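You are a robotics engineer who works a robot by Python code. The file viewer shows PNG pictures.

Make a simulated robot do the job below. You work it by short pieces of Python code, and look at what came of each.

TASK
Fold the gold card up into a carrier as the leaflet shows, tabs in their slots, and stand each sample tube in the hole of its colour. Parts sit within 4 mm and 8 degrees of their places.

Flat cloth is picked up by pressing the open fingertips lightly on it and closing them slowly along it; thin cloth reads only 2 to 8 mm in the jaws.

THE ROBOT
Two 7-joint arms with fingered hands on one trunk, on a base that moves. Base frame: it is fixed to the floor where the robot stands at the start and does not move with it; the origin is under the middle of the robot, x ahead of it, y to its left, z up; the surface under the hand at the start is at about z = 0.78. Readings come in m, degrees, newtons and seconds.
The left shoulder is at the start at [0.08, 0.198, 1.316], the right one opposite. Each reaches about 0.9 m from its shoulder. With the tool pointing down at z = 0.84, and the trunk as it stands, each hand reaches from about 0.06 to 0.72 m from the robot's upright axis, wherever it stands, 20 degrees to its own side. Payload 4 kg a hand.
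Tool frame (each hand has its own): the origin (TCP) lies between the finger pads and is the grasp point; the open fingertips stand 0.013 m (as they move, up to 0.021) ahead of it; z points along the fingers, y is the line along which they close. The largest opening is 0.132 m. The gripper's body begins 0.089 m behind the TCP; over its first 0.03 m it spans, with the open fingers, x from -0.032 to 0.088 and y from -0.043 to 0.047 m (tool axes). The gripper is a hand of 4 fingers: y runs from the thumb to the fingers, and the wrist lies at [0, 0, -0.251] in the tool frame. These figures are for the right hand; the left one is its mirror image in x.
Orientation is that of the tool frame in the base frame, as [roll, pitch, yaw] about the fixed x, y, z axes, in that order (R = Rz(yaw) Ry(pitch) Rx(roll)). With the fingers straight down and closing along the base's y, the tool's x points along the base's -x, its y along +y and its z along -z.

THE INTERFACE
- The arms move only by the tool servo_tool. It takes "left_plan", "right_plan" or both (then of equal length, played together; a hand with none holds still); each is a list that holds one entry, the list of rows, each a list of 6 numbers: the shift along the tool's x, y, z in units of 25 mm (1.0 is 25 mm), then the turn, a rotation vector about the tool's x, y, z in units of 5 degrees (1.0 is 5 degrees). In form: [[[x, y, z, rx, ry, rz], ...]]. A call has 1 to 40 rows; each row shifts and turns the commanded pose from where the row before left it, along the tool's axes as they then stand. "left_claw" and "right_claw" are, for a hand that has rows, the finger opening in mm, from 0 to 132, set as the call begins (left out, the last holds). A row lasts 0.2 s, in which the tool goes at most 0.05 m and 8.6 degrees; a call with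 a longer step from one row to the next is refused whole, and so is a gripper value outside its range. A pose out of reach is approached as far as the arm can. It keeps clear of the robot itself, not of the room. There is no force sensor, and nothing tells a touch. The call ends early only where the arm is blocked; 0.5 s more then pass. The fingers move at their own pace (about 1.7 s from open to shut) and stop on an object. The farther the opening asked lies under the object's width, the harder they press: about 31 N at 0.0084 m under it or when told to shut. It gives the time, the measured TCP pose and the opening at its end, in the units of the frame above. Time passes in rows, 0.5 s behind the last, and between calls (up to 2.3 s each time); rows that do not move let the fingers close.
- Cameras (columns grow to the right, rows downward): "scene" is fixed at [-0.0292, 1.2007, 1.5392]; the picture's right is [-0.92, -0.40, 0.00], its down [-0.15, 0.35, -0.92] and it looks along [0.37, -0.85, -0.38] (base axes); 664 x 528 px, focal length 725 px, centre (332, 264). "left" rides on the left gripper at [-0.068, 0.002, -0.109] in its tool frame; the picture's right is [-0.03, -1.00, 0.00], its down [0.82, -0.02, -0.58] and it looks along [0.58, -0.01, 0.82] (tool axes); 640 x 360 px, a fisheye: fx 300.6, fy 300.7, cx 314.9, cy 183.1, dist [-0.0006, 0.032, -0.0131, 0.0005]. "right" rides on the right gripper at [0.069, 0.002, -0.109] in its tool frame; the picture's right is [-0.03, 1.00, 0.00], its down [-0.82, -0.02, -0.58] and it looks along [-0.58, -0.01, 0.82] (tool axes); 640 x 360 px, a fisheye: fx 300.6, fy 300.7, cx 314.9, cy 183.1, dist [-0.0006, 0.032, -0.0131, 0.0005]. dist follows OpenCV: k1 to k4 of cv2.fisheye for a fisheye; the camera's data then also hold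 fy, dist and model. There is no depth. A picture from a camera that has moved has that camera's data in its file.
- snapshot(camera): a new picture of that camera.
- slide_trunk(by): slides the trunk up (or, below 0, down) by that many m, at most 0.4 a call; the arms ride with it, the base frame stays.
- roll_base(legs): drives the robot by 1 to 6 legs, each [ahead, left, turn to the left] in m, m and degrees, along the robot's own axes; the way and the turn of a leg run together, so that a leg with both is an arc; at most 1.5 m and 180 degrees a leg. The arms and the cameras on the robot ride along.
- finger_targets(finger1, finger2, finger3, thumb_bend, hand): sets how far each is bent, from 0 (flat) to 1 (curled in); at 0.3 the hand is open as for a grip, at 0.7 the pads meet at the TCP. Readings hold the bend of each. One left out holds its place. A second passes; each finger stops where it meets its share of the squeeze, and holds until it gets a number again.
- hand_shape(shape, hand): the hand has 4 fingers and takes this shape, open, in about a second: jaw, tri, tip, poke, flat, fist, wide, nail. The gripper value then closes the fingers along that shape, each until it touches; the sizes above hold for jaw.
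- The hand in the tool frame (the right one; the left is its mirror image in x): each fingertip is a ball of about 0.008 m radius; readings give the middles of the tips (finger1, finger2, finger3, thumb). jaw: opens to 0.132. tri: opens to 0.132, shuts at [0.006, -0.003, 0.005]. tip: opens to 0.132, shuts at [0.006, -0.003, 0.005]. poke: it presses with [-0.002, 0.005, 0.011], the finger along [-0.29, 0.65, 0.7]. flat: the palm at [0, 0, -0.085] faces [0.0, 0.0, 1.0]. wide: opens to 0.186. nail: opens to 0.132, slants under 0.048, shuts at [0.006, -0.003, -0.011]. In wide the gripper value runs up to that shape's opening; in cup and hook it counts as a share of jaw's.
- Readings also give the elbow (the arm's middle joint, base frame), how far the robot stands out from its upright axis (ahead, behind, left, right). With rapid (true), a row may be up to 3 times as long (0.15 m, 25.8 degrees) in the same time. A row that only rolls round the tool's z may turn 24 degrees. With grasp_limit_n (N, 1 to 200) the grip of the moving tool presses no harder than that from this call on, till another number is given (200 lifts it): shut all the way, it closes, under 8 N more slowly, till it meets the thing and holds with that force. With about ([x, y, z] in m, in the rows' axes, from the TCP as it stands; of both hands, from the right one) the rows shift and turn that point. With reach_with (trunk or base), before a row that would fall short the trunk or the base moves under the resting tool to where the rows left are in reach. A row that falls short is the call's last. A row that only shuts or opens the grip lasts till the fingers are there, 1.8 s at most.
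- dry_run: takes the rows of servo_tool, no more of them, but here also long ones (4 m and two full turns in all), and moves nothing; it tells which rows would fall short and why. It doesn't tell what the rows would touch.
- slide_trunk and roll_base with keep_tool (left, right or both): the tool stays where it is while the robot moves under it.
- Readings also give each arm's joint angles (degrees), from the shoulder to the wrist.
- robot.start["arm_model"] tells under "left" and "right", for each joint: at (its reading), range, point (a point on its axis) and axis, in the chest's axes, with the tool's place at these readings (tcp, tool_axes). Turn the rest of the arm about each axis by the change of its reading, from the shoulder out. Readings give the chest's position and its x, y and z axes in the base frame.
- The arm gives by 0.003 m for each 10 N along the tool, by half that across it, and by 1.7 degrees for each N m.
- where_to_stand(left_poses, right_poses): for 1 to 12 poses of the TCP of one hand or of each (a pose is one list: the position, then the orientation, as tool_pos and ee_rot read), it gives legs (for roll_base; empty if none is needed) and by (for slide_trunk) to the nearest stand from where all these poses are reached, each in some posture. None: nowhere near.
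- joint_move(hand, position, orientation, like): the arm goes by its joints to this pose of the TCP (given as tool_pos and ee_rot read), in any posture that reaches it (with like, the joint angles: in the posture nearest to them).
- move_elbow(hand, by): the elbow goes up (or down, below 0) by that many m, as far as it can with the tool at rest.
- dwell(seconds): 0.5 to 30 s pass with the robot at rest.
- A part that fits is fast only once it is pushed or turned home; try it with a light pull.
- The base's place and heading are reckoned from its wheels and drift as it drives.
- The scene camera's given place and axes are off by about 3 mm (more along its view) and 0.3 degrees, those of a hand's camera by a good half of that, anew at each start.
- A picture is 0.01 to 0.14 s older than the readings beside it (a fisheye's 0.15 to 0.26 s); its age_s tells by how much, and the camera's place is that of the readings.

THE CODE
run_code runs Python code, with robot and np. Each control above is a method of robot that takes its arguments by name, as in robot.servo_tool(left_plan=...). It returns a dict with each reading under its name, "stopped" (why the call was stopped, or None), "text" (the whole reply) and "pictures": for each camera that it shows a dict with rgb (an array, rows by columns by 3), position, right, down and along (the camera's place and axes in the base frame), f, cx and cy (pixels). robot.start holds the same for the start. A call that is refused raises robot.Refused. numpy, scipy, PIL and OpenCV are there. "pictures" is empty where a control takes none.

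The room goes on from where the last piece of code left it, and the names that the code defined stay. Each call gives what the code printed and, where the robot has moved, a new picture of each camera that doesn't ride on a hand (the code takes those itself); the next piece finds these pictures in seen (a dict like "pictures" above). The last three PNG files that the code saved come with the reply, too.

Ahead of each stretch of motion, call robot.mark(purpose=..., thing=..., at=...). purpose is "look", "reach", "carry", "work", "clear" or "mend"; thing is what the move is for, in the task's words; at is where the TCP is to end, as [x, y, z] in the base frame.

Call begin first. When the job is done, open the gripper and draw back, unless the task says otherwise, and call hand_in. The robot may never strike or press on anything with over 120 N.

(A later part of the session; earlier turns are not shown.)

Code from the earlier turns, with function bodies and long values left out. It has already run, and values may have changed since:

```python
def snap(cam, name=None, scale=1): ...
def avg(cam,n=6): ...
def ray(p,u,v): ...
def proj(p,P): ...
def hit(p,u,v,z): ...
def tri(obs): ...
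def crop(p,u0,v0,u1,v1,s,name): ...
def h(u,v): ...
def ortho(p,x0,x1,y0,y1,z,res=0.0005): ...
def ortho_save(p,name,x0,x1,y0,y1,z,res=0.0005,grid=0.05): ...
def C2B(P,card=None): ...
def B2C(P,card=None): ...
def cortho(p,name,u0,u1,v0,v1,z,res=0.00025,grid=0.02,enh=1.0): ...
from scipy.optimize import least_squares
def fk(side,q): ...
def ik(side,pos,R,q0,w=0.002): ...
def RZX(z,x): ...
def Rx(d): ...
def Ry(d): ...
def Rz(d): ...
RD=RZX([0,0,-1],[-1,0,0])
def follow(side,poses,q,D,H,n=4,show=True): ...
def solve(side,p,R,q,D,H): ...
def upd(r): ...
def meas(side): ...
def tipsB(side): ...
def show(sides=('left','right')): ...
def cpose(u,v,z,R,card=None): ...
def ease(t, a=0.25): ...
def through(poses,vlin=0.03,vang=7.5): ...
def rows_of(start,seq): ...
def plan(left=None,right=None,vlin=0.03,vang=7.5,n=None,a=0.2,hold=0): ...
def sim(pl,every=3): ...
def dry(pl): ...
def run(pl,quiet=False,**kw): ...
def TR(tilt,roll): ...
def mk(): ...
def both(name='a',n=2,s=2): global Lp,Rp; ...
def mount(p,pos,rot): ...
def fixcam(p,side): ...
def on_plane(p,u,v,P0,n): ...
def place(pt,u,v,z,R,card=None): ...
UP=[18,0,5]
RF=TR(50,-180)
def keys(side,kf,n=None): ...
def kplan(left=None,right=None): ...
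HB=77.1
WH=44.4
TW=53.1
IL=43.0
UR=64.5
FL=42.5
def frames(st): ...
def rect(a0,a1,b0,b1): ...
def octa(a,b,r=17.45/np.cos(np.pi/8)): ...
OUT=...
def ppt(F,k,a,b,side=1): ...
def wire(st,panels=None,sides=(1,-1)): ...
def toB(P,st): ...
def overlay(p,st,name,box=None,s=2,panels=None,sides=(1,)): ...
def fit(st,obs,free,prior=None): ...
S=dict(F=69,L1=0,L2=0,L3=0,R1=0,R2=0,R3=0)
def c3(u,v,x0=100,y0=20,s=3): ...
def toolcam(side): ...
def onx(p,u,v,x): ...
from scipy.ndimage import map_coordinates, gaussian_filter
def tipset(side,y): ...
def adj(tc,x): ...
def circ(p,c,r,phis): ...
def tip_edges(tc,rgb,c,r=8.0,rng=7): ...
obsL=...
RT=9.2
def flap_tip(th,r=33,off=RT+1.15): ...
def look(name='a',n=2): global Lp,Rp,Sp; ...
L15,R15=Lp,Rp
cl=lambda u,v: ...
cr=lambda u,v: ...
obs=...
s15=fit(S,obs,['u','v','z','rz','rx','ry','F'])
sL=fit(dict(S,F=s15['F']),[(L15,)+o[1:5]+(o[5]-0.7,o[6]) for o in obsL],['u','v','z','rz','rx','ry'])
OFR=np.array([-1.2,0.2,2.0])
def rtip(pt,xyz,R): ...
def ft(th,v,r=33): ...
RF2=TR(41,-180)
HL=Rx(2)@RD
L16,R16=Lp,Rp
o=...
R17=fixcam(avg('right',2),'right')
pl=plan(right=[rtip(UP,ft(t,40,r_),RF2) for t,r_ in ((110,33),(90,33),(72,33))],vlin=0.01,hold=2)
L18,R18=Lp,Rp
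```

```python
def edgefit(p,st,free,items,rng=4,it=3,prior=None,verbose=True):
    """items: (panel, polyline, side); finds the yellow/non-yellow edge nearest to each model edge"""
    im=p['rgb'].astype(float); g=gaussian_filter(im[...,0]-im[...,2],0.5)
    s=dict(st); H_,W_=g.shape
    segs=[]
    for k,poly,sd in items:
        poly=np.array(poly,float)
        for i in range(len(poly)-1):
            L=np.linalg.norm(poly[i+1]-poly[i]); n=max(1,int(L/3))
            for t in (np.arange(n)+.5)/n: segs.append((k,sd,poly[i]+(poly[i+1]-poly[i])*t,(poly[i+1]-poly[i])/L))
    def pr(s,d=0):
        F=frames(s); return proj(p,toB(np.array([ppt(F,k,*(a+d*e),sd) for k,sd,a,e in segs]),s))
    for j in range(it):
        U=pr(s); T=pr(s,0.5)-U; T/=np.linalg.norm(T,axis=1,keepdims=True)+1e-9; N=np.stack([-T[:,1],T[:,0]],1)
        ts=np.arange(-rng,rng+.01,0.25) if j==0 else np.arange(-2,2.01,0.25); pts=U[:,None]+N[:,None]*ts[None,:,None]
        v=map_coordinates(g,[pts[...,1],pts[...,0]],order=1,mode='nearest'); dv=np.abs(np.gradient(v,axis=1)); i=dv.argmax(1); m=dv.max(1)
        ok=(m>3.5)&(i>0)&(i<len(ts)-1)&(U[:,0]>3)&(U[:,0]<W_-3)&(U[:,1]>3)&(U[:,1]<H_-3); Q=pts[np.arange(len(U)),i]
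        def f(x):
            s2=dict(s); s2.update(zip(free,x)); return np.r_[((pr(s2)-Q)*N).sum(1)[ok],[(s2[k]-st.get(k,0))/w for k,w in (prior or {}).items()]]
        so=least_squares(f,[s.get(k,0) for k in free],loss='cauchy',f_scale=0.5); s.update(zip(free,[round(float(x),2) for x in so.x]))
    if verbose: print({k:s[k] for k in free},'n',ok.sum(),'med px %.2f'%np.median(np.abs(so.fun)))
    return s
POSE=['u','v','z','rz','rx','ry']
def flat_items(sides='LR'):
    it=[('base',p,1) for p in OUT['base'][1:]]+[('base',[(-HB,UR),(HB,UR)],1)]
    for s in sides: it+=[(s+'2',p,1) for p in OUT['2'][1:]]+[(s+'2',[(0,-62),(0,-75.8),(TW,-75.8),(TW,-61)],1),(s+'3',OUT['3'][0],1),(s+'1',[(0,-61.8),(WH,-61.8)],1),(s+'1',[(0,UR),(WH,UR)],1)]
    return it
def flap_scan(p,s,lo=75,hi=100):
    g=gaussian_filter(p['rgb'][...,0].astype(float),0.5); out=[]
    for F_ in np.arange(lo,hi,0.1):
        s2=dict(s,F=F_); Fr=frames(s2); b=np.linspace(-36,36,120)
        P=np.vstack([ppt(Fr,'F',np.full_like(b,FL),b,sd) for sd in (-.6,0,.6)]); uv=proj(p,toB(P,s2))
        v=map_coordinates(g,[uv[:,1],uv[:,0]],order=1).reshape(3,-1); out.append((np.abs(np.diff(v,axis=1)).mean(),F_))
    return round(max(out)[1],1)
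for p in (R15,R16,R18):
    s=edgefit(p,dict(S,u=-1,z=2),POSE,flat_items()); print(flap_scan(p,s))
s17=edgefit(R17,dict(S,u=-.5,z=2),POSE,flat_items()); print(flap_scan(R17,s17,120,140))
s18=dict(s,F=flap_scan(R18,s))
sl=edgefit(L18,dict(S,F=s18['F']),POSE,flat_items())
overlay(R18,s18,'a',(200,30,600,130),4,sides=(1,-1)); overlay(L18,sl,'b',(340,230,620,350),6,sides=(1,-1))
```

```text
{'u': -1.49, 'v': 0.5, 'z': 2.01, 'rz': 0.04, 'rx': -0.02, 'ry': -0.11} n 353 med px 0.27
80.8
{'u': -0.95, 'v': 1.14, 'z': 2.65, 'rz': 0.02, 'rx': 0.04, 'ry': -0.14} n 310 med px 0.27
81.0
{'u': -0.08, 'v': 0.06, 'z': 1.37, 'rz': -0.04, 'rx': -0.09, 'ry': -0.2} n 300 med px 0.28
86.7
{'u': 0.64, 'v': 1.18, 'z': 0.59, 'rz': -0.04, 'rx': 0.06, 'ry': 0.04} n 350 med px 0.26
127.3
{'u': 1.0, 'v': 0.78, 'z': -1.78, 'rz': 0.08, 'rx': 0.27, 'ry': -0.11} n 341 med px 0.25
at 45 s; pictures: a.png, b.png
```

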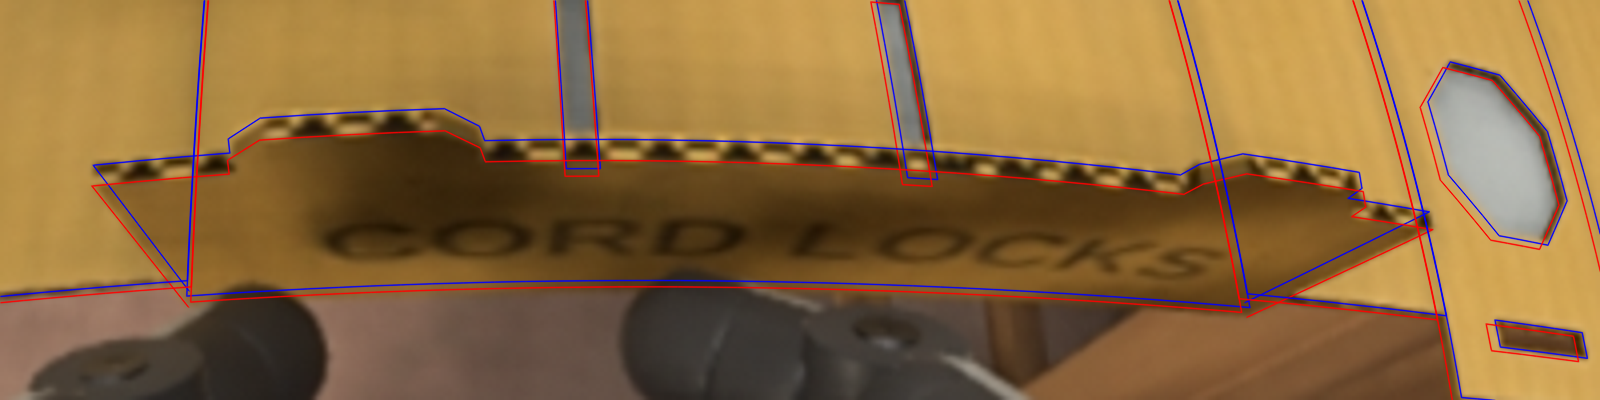

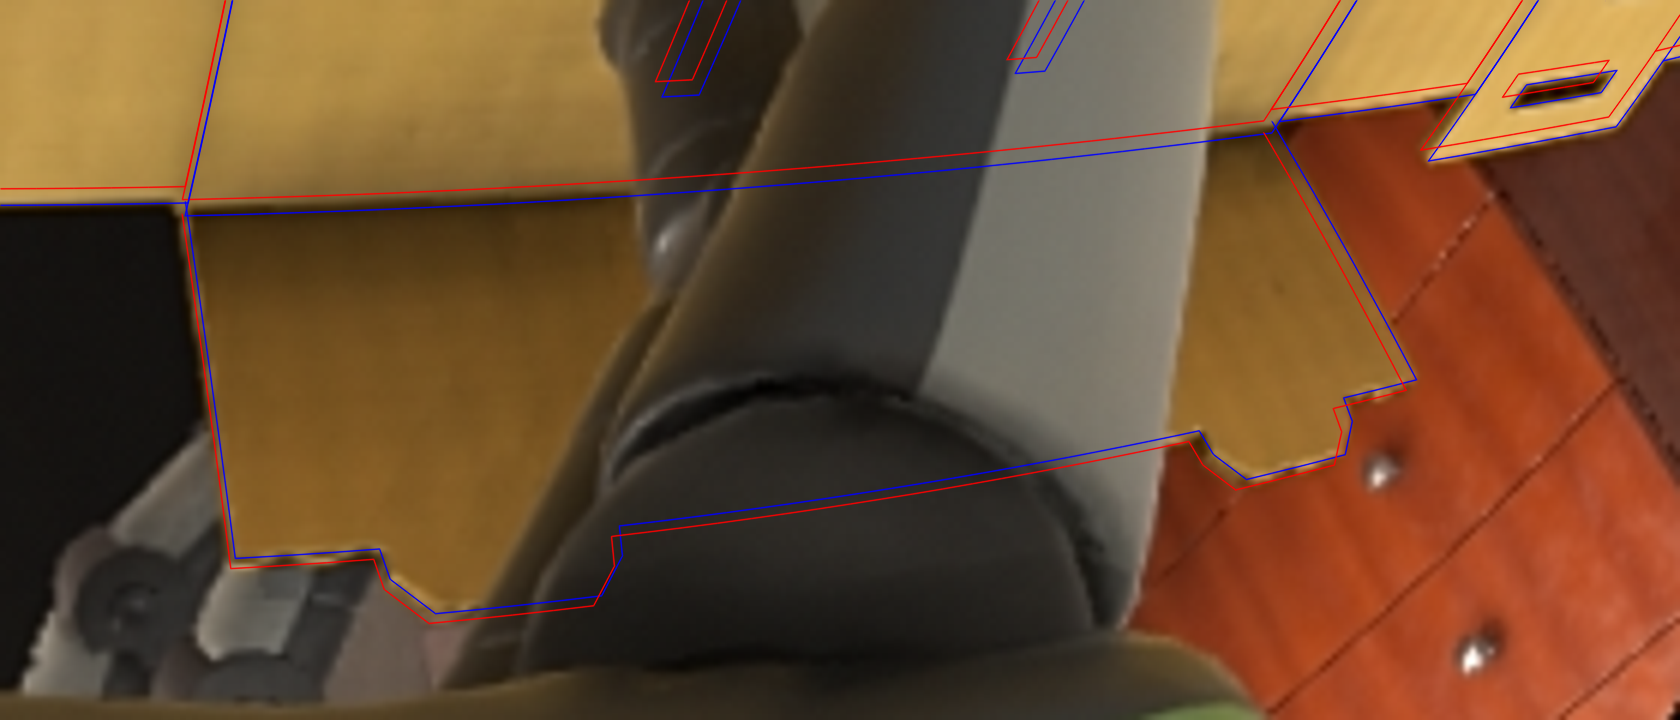

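```python
pl=plan(right=[rtip(UP,ft(t,40,r_),RF2) for t,r_ in ((90,33),(106,33),(122,33),(137.8,33))],vlin=0.009,hold=1)
r=run(pl)
R19=fixcam(avg('right',2),'right')
pl=plan(right=[rtip(UP,ft(t,40,r_),RF2) for t,r_ in ((112,33),(90,33),(70,33))],vlin=0.01,hold=2)
r=run(pl)
look(); L20,R20=Lp,Rp
s=edgefit(R19,dict(S,u=0,z=1),POSE,flat_items()); print(flap_scan(R19,s,120,145))
s=edgefit(R20,dict(S,u=-.5,z=1.5),POSE,flat_items()); s['F']=flap_scan(R20,s); print(s['F'])
overlay(R20,s,'b',(200,30,600,130),4,sides=(1,-1))
```

```text
t 46.6 stopped None robot [-0.1588, -0.0604, -11.1] chest [-0.1603, -0.0597, 1.3102]
right card mm [-64.9  39.7  27.1] rot [179.7, -41.3, -10.8] w 0.0312 q [-47.1, -26.5, 45.3, 74.9, 126.1, 78.5, -59.6]
    tips [[-48.1, 17.6, 35.3], [-75.3, 16.7, 11.8], [-75.0, 62.5, 11.2], [-48.4, 62.8, 34.5]]
right meas-cmd mm [-0.3 -0.5  1.8] deg [-0.2 -0.3 -0.1]
t 48.7 stopped None robot [-0.1587, -0.0603, -11.1] chest [-0.1597, -0.0598, 1.3102]
right card mm [-102.3   39.9   22.6] rot [179.8, -41.1, -10.9] w 0.0285 q [-52.5, -31.5, 45.8, 78.8, 122.8, 81.6, -55.6]
    tips [[-85.1, 17.3, 31.0], [-112.8, 17.0, 7.3], [-112.5, 62.8, 6.8], [-84.0, 63.5, 30.7]]
right meas-cmd mm [ 0.8 -0.3 -0.3] deg [-0.2 -0.1 -0.2]
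{'u': -0.81, 'v': -0.49, 'z': 2.37, 'rz': -0.03, 'rx': -0.1, 'ry': 0.01} n 348 med px 0.26
132.7
{'u': -1.18, 'v': -0.35, 'z': 0.75, 'rz': -0.06, 'rx': -0.03, 'ry': -0.23} n 287 med px 0.28
93.1
at 49 s; pictures: scene, a.png, b.png
```

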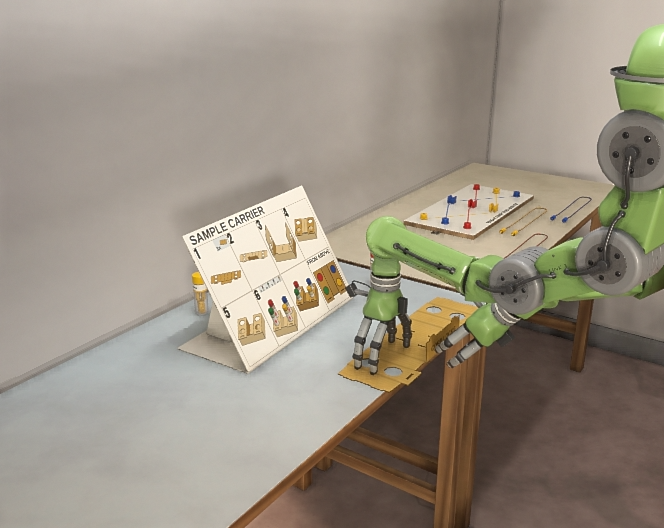

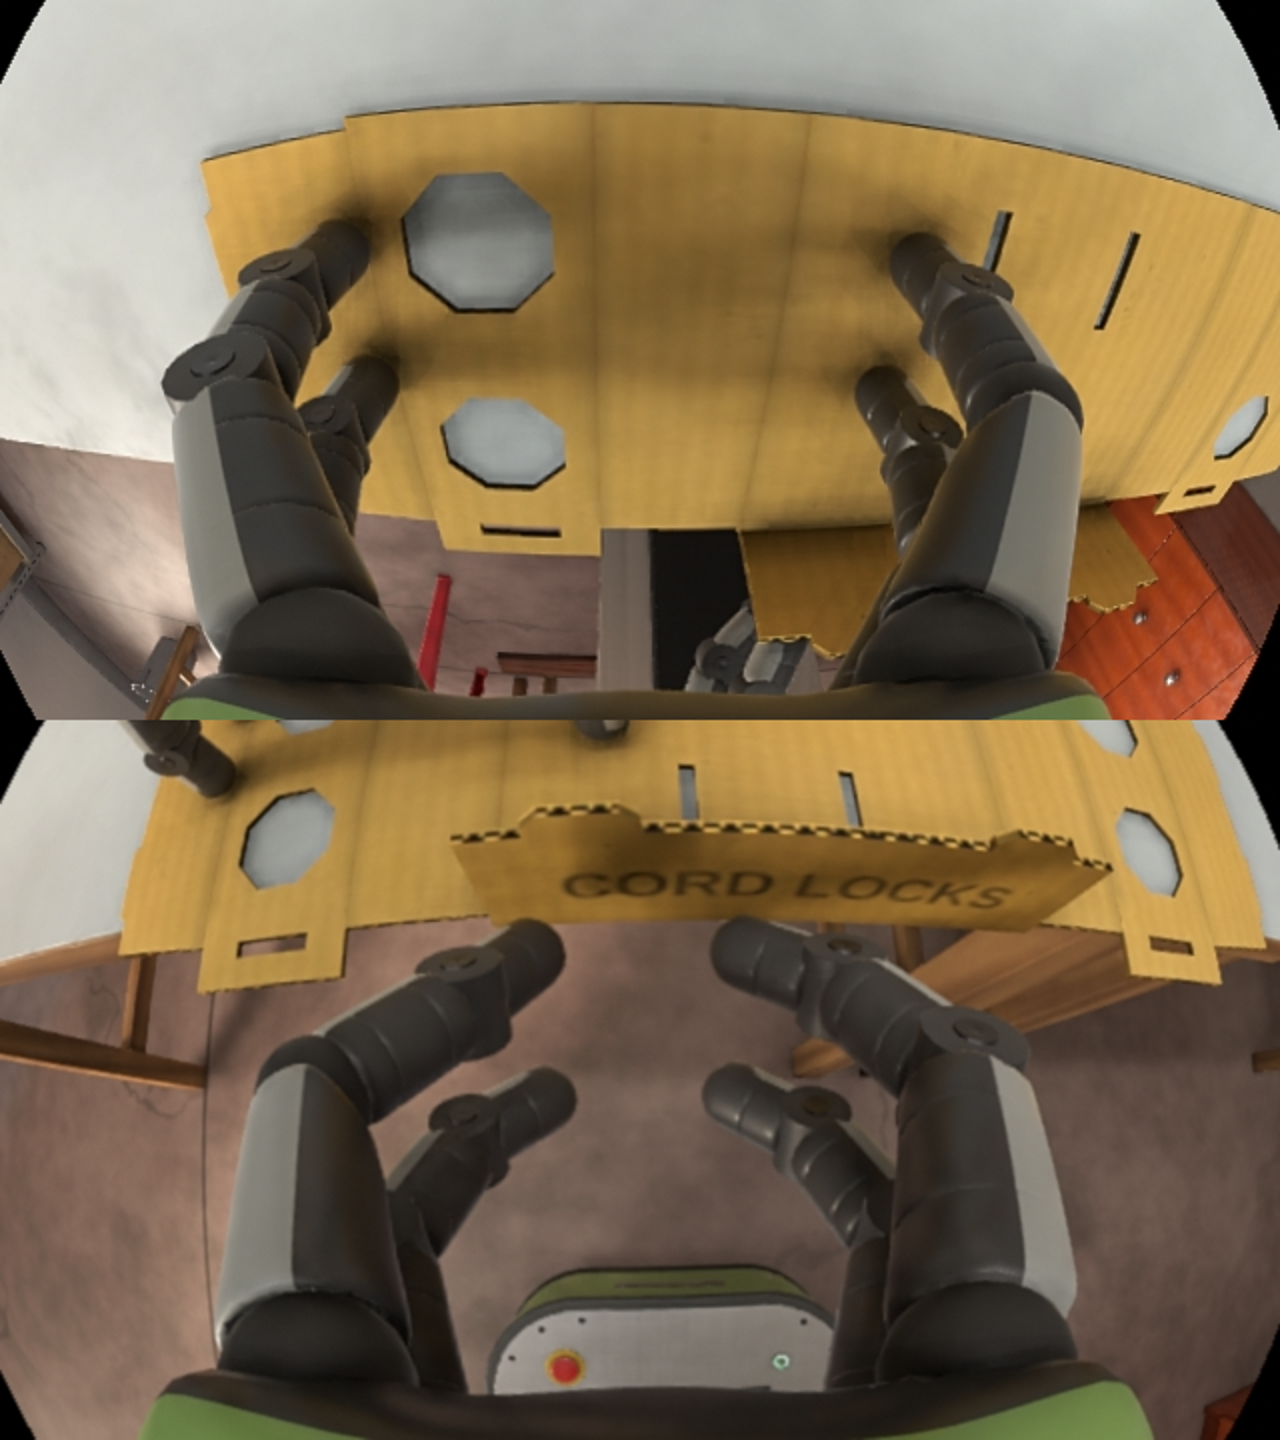

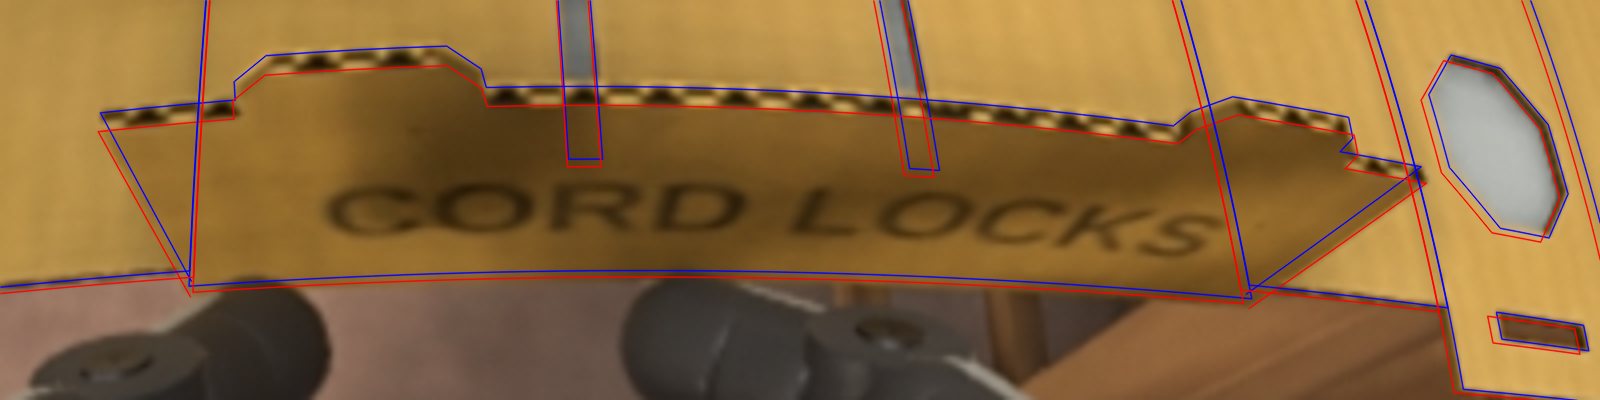

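```python
LO=[-18,0,5]; OFR=np.array([-0.6,0,1.0])
def fin(th,v,r=32): a=list(flap_tip(th,r,-(RT+1.15))); a[1]=v; return a
pl=plan(right=[rtip(LO,(-102,25,50),RF2),rtip(LO,(-70,0,68),RF2),rtip(LO,(-44,-2,52),RF2),rtip(LO,(-47,-2,40),RF2),rtip(LO,fin(75,-2,35),RF2),rtip(LO,fin(58,-2),RF2)],vlin=0.014,hold=2)
dry(pl)
robot.mark(purpose='mend',thing='front flap of the gold card',at=[float(x) for x in pl['right'][-1][0]])
r=run(pl)
look(); L21,R21=Lp,Rp
s=edgefit(R21,dict(S,u=-.5,z=1.5),POSE,flat_items())
def flap_scan2(p,s,lo,hi,b=np.linspace(-12,12,60)):
    g=gaussian_filter(p['rgb'][...,0].astype(float),0.5); out=[]
    for F_ in np.arange(lo,hi,0.1):
        s2=dict(s,F=F_); Fr=frames(s2)
        P=np.vstack([ppt(Fr,'F',np.full_like(b,FL),b,sd) for sd in (-.6,0,.6)]); uv=proj(p,toB(P,s2))
        v=map_coordinates(g,[uv[:,1],uv[:,0]],order=1).reshape(3,-1); out.append((np.abs(np.diff(v,axis=1)).mean(),F_))
    return round(max(out)[1],1)
s['F']=flap_scan2(R21,s,45,70); print(s['F'])
overlay(R21,s,'b',(120,100,520,300),4,sides=(1,-1))
```

```text
17 rows; every row is in reach
right fingertips at the last pose, as now bent (base frame): [[0.309, -0.18, 0.839], [0.282, -0.175, 0.816], [0.291, -0.13, 0.815], [0.319, -0.135, 0.839]]
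t 52.2 stopped None robot [-0.1587, -0.0604, -11.1] chest [-0.1592, -0.0608, 1.3087]
right card mm [-62.8  -2.7  51. ] rot [179.8, -41.1, -10.9] w 0.0283 q [-41.1, -33.7, 48.8, 82.3, 129.6, 78.9, -67.5]
    tips [[-45.5, -25.3, 59.4], [-73.3, -25.6, 35.7], [-73.0, 20.2, 35.2], [-44.5, 20.9, 59.1]]
right meas-cmd mm [-0.3 -0.7  0.3] deg [-0.2 -0.1 -0.2]
{'u': -1.32, 'v': -1.16, 'z': 1.57, 'rz': -0.11, 'rx': 0.01, 'ry': 0.09} n 414 med px 0.27
56.4
at 52 s; pictures: scene, a.png, b.png
```

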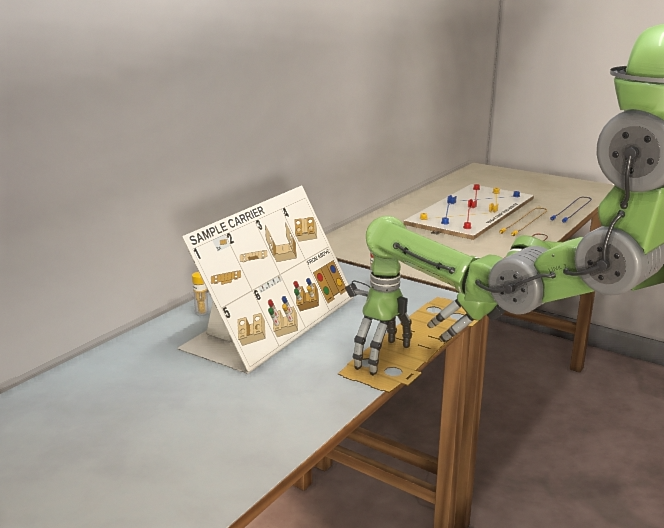

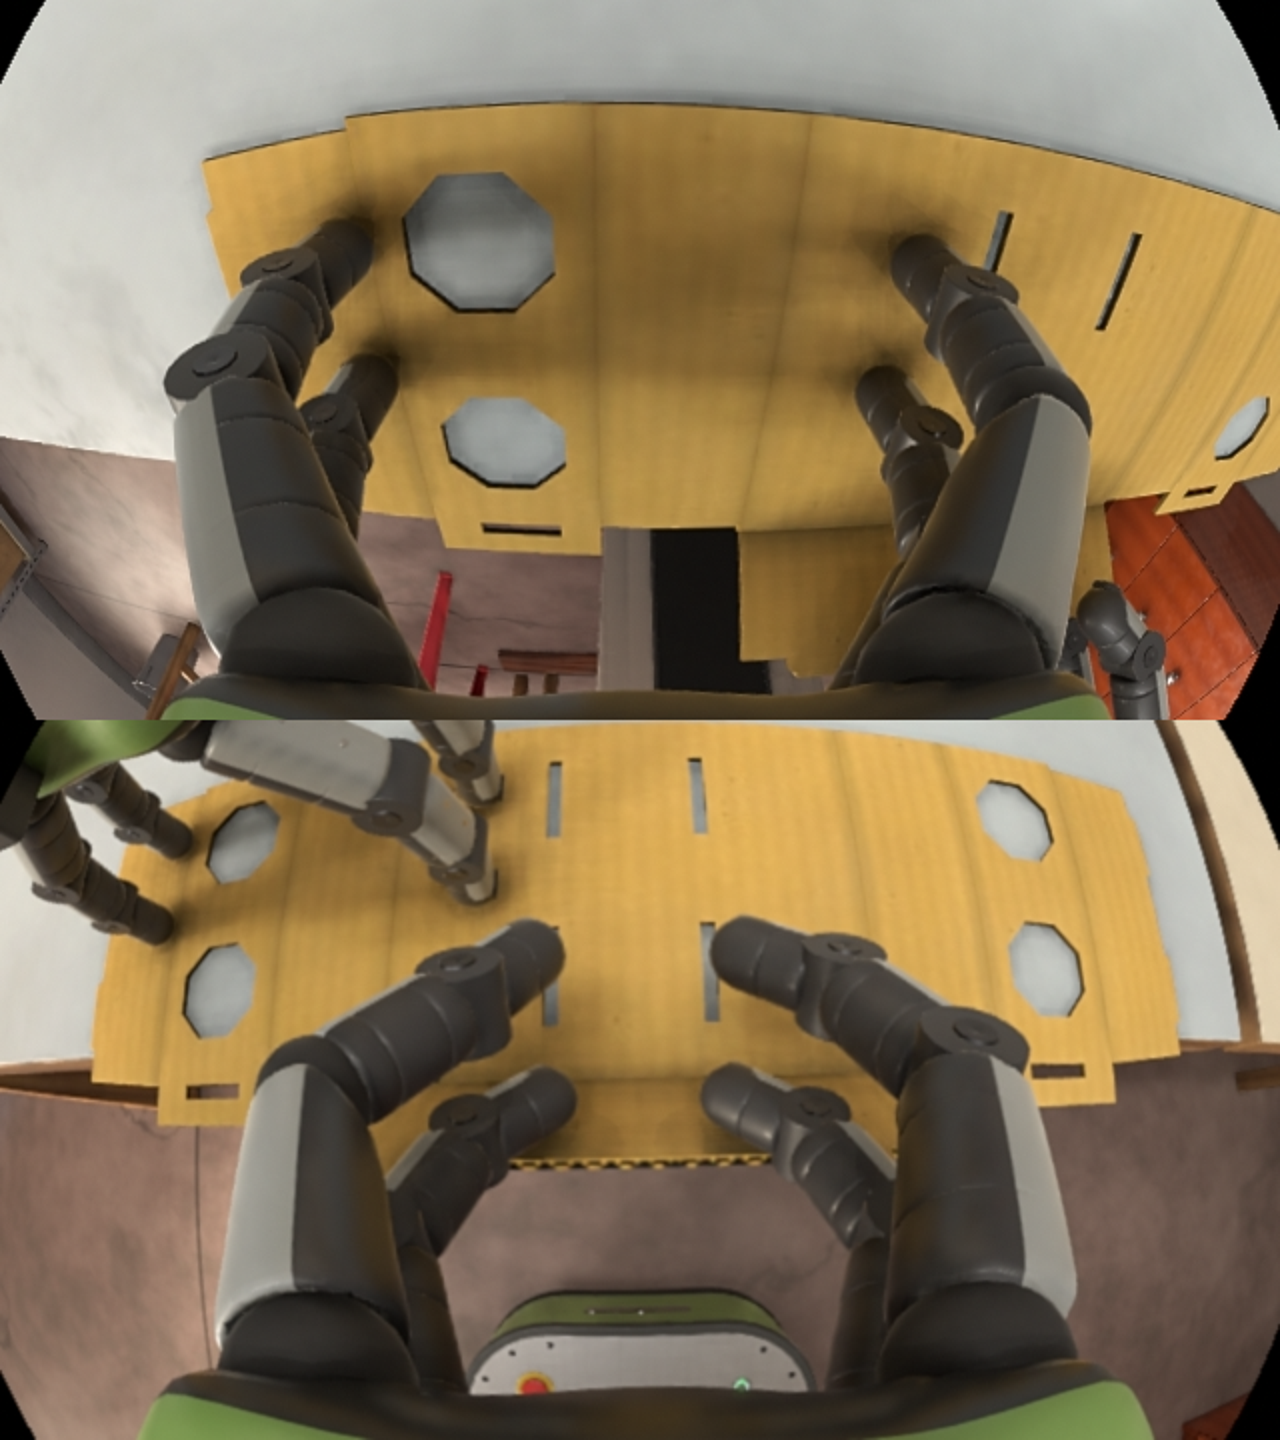

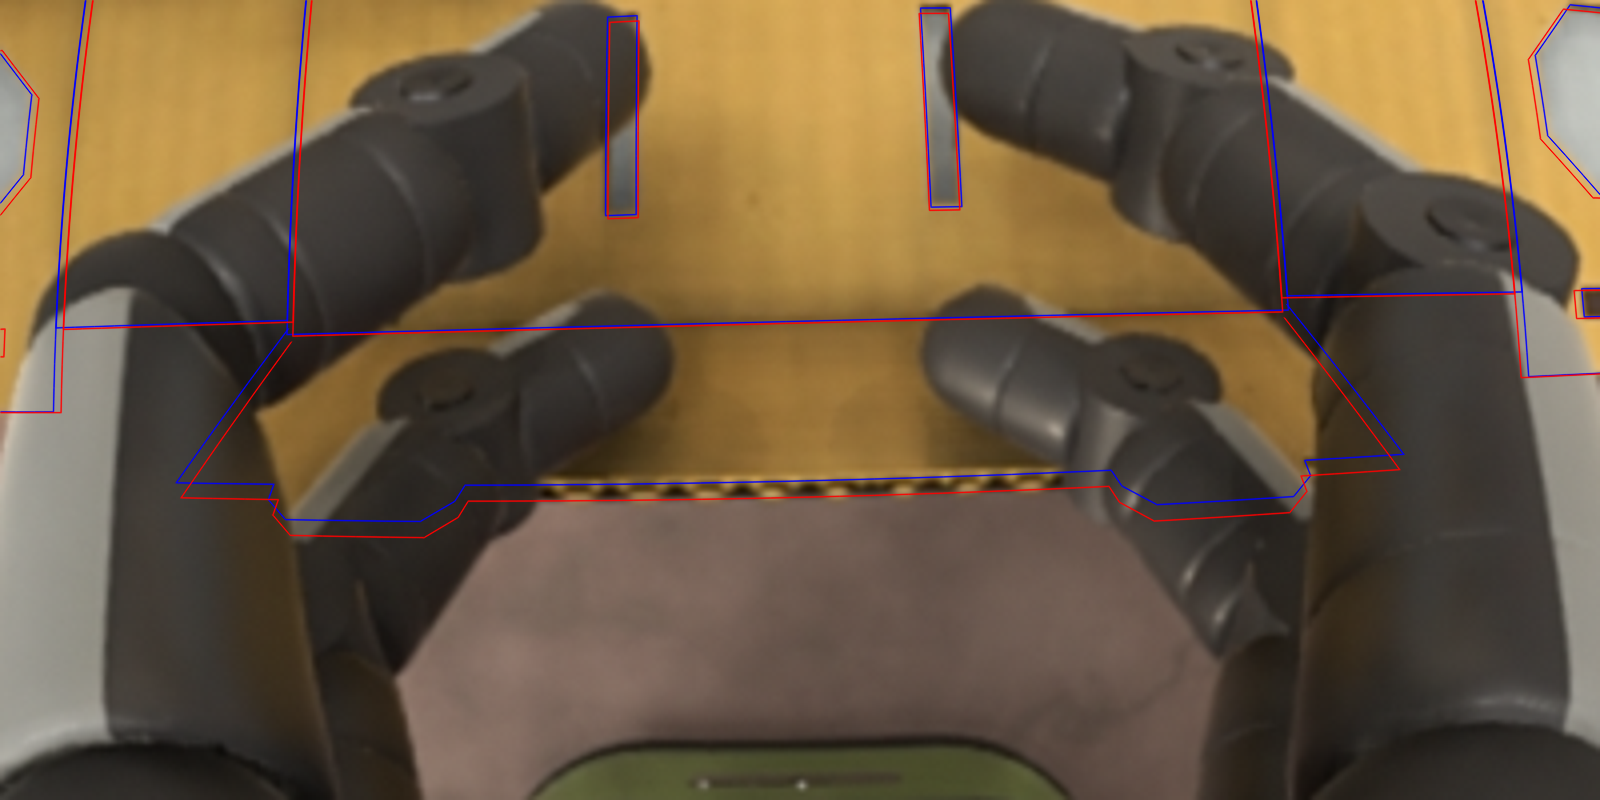

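```python
pl=plan(right=[rtip(LO,fin(51,-2),RF2)],n=2,hold=1)
r=run(pl)
R22=fixcam(avg('right',2),'right')
s=edgefit(R22,dict(S,u=-1,z=1.5),POSE,flat_items()); print(flap_scan2(R22,s,40,70))
pl=plan(right=[rtip(LO,fin(72,-2,35),RF2),rtip(LO,(-46,-2,42),RF2),rtip(LO,(-42,-2,54),RF2)],vlin=0.011,hold=2)
r=run(pl)
look(); L23,R23=Lp,Rp
s=edgefit(R23,dict(S,u=-1,z=1.5),POSE,flat_items()); s['F']=flap_scan2(R23,s,70,100); print(s['F'])
overlay(R23,s,'b',(120,150,520,350),4,sides=(1,-1))
sl=edgefit(L23,dict(S,F=s['F']),POSE,flat_items()); overlay(L23,sl,'c',(340,230,620,350),6,sides=(1,-1))
```

```text
t 54.0 stopped None robot [-0.1587, -0.0604, -11.1] chest [-0.1593, -0.0612, 1.3087]
right card mm [-65.8  -0.7  49.1] rot [179.9, -41.1, -11.0] w 0.0285 q [-41.8, -34.1, 48.6, 82.6, 129.2, 79.0, -66.6]
    tips [[-48.6, -23.4, 57.4], [-75.2, -24.9, 32.8], [-76.0, 22.2, 33.3], [-47.5, 22.8, 57.3]]
right meas-cmd mm [ 0.6  1.3 -0.4] deg [-0.1 -0.1 -0.2]
{'u': -0.49, 'v': 0.45, 'z': 0.96, 'rz': -0.08, 'rx': -0.01, 'ry': 0.08} n 387 med px 0.26
52.4
t 56.0 stopped None robot [-0.1587, -0.0604, -11.1] chest [-0.1594, -0.0611, 1.3087]
right card mm [-33.3  -1.   70.5] rot [179.8, -41.1, -10.9] w 0.0286 q [-37.8, -29.8, 50.6, 79.9, 131.4, 80.6, -72.8]
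    tips [[-16.1, -23.6, 78.9], [-42.8, -25.2, 54.2], [-43.6, 21.9, 54.7], [-15.1, 22.6, 78.6]]
right meas-cmd mm [-1.   1.  -0.1] deg [-0.2 -0.1 -0.2]
{'u': -0.55, 'v': -0.46, 'z': 1.73, 'rz': -0.1, 'rx': -0.04, 'ry': 0.05} n 354 med px 0.26
70.0
{'u': 0.08, 'v': 1.21, 'z': -0.47, 'rz': -0.06, 'rx': 0.08, 'ry': -0.12} n 335 med px 0.26
at 56 s; pictures: scene, a.png, b.png, c.png
```

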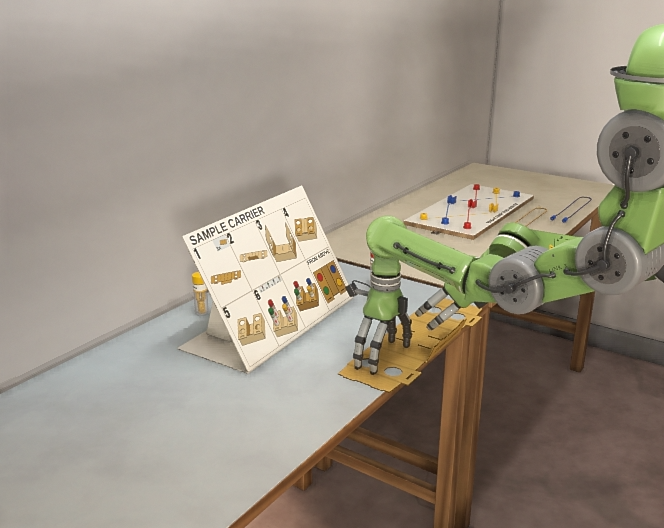

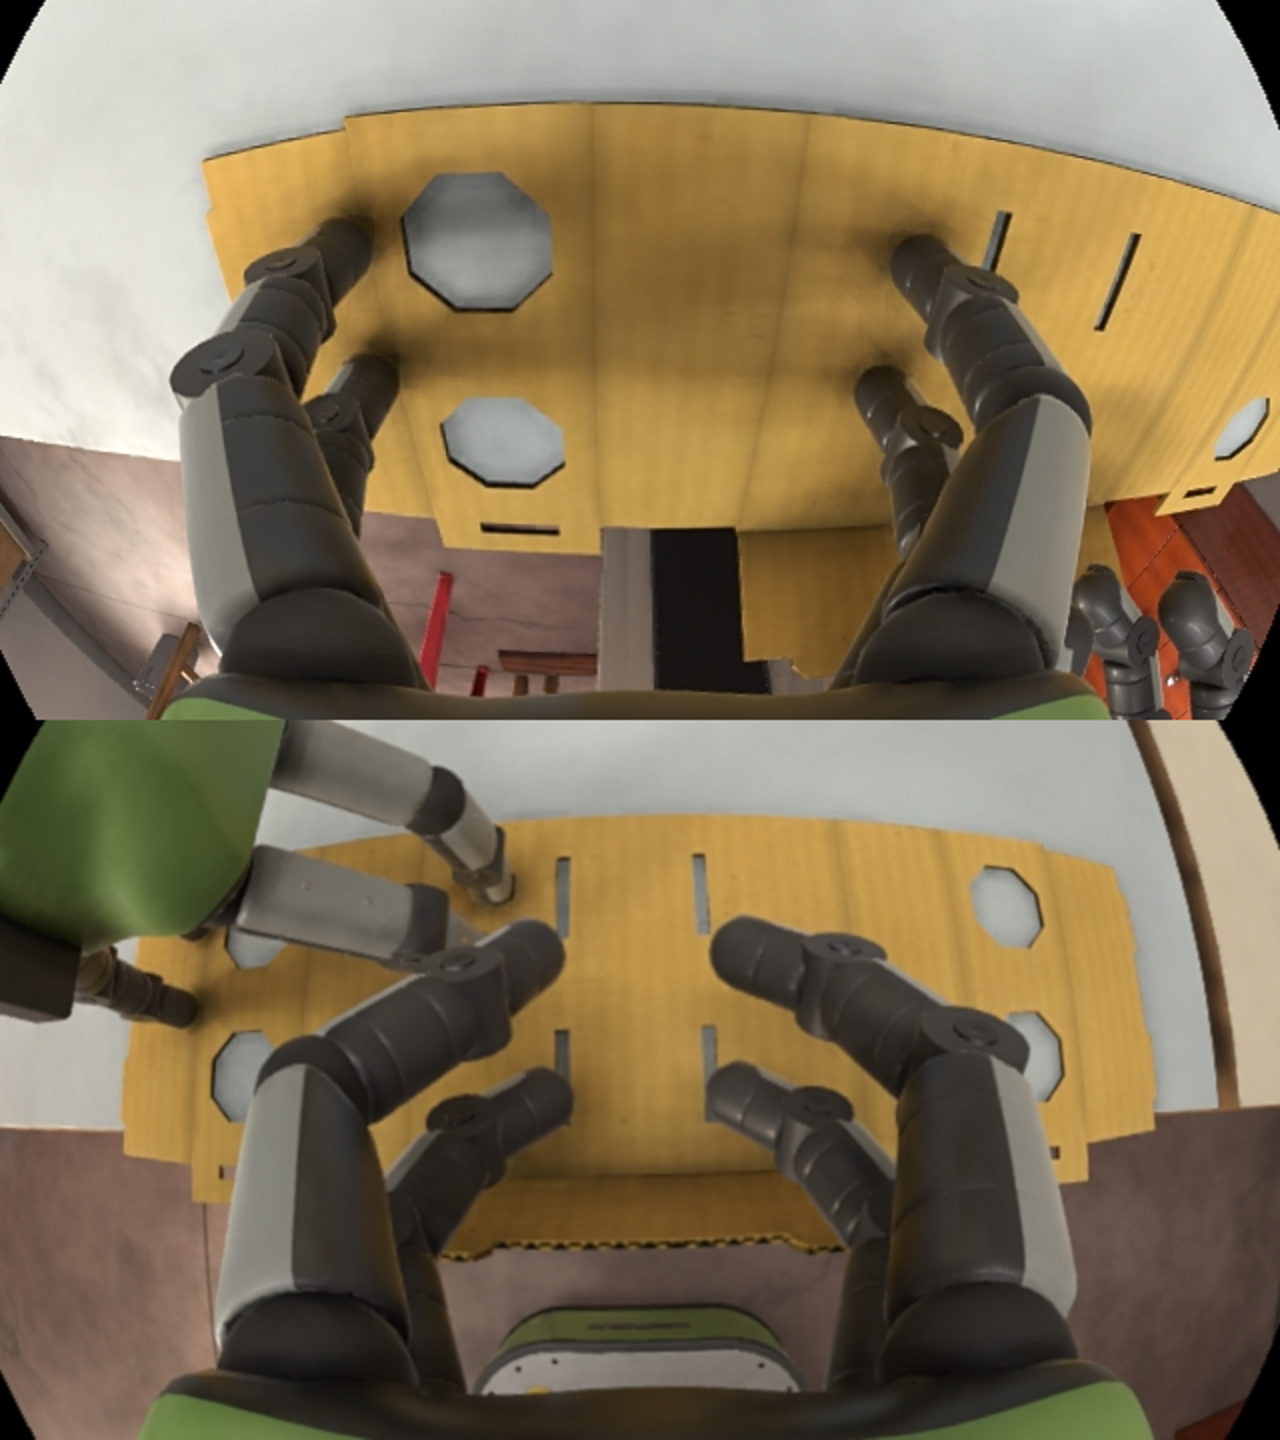

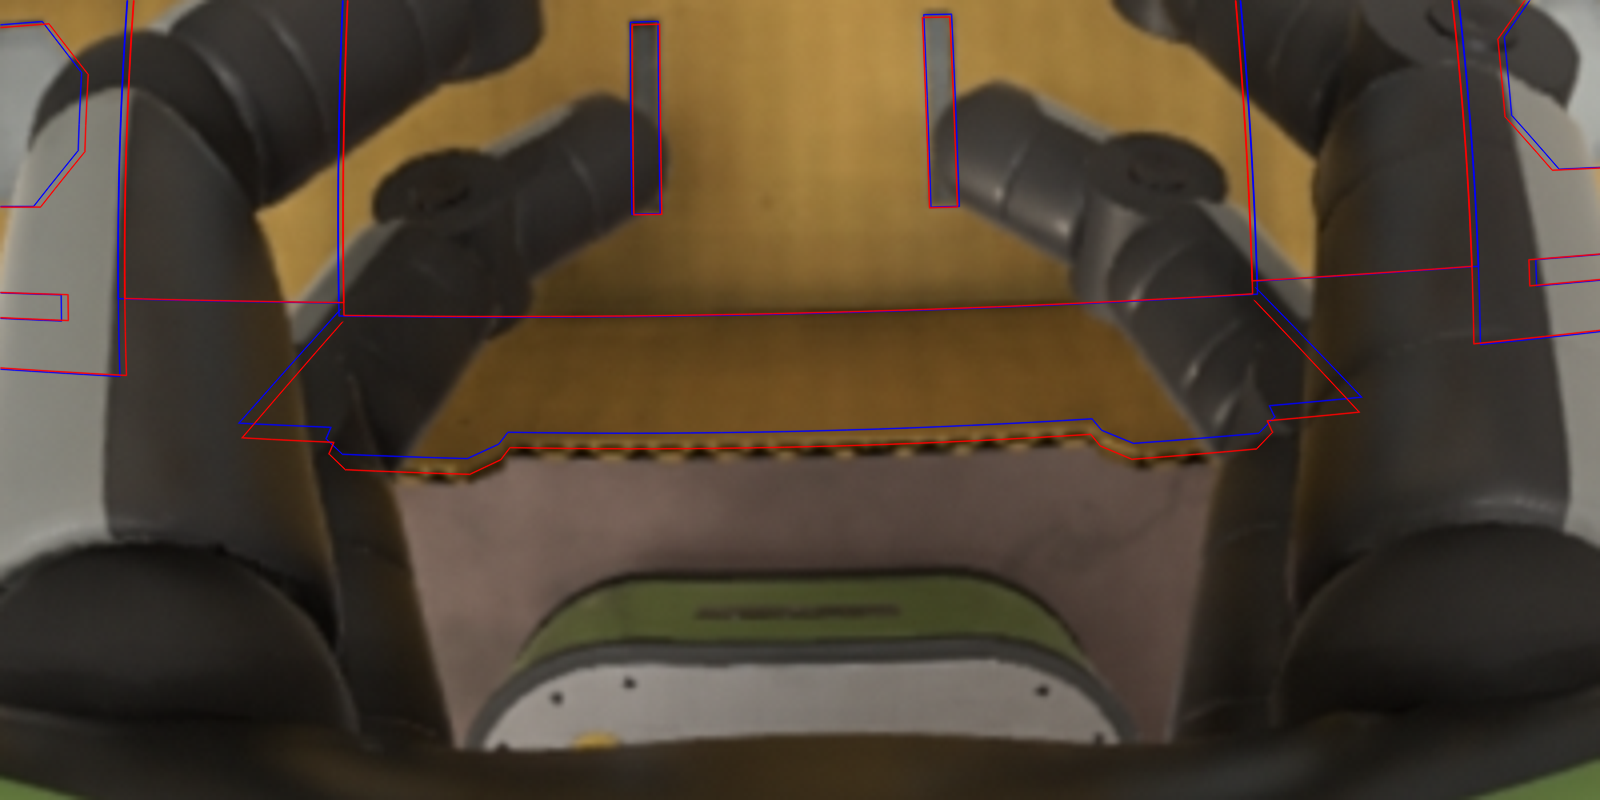

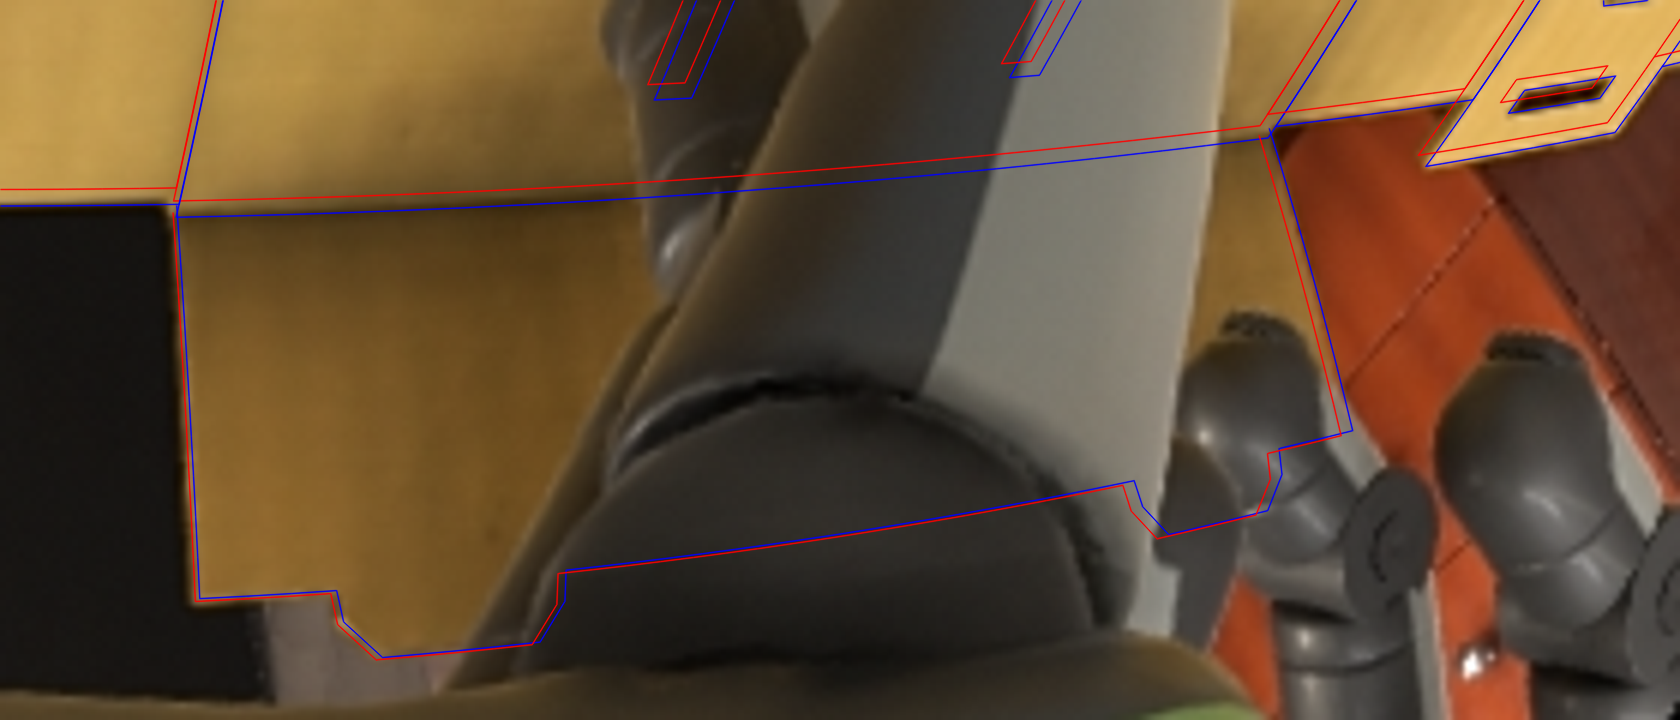

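```python
OFR=np.array([-1.2,0.2,2.0])
pl=plan(right=[rtip(LO,(-80,8,64),RF2),rtip(UP,(-102,30,58),RF2),rtip(UP,(-101,40,30),RF2),rtip(UP,ft(62,40),RF2),rtip(UP,ft(78,40),RF2),rtip(UP,ft(93,40),RF2)],vlin=0.015,hold=2)
robot.mark(purpose='mend',thing='front flap of the gold card',at=[float(x) for x in pl['right'][-1][0]])
r=run(pl)
R24=fixcam(avg('right',2),'right')
s=edgefit(R24,dict(S,u=-1,z=1.5),POSE,flat_items()); print(flap_scan(R24,s,70,105))
pl=plan(right=[rtip(UP,ft(81,40),RF2)],n=2,hold=2)
r=run(pl)
look(); R25=Rp
s=edgefit(R25,dict(S,u=-1,z=1.5),POSE,flat_items()); s['F']=flap_scan(R25,s,60,105); print(s['F'])
```

```text
t 59.7 stopped None robot [-0.1587, -0.0604, -11.1] chest [-0.1593, -0.0608, 1.3087]
right card mm [-90.3  41.6  28.8] rot [179.9, -41.1, -11.0] w 0.032 q [-50.9, -29.9, 45.8, 78.3, 123.5, 81.8, -57.6]
    tips [[-73.1, 19.0, 37.1], [-99.7, 17.4, 12.5], [-100.5, 64.5, 13.0], [-73.3, 64.8, 36.9]]
right meas-cmd mm [ 0.4  1.4 -0.2] deg [-0.1 -0.1 -0.2]
{'u': -0.37, 'v': 0.07, 'z': 1.16, 'rz': -0.05, 'rx': 0.0, 'ry': -0.11} n 326 med px 0.27
92.3
t 60.8 stopped None robot [-0.1587, -0.0603, -11.1] chest [-0.1594, -0.0608, 1.3087]
right card mm [-96.8  41.2  25.8] rot [179.8, -41.1, -10.9] w 0.032 q [-51.9, -30.5, 45.5, 78.7, 123.0, 81.8, -56.5]
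    tips [[-79.6, 18.6, 34.2], [-106.2, 17.0, 9.5], [-107.0, 64.1, 10.0], [-79.8, 64.4, 33.9]]
right meas-cmd mm [ 0.6  1.  -0.6] deg [-0.2 -0.1 -0.2]
{'u': -0.63, 'v': -0.71, 'z': 1.18, 'rz': -0.07, 'rx': -0.02, 'ry': -0.15} n 320 med px 0.26
80.9
at 61 s; pictures: scene, a.png
```

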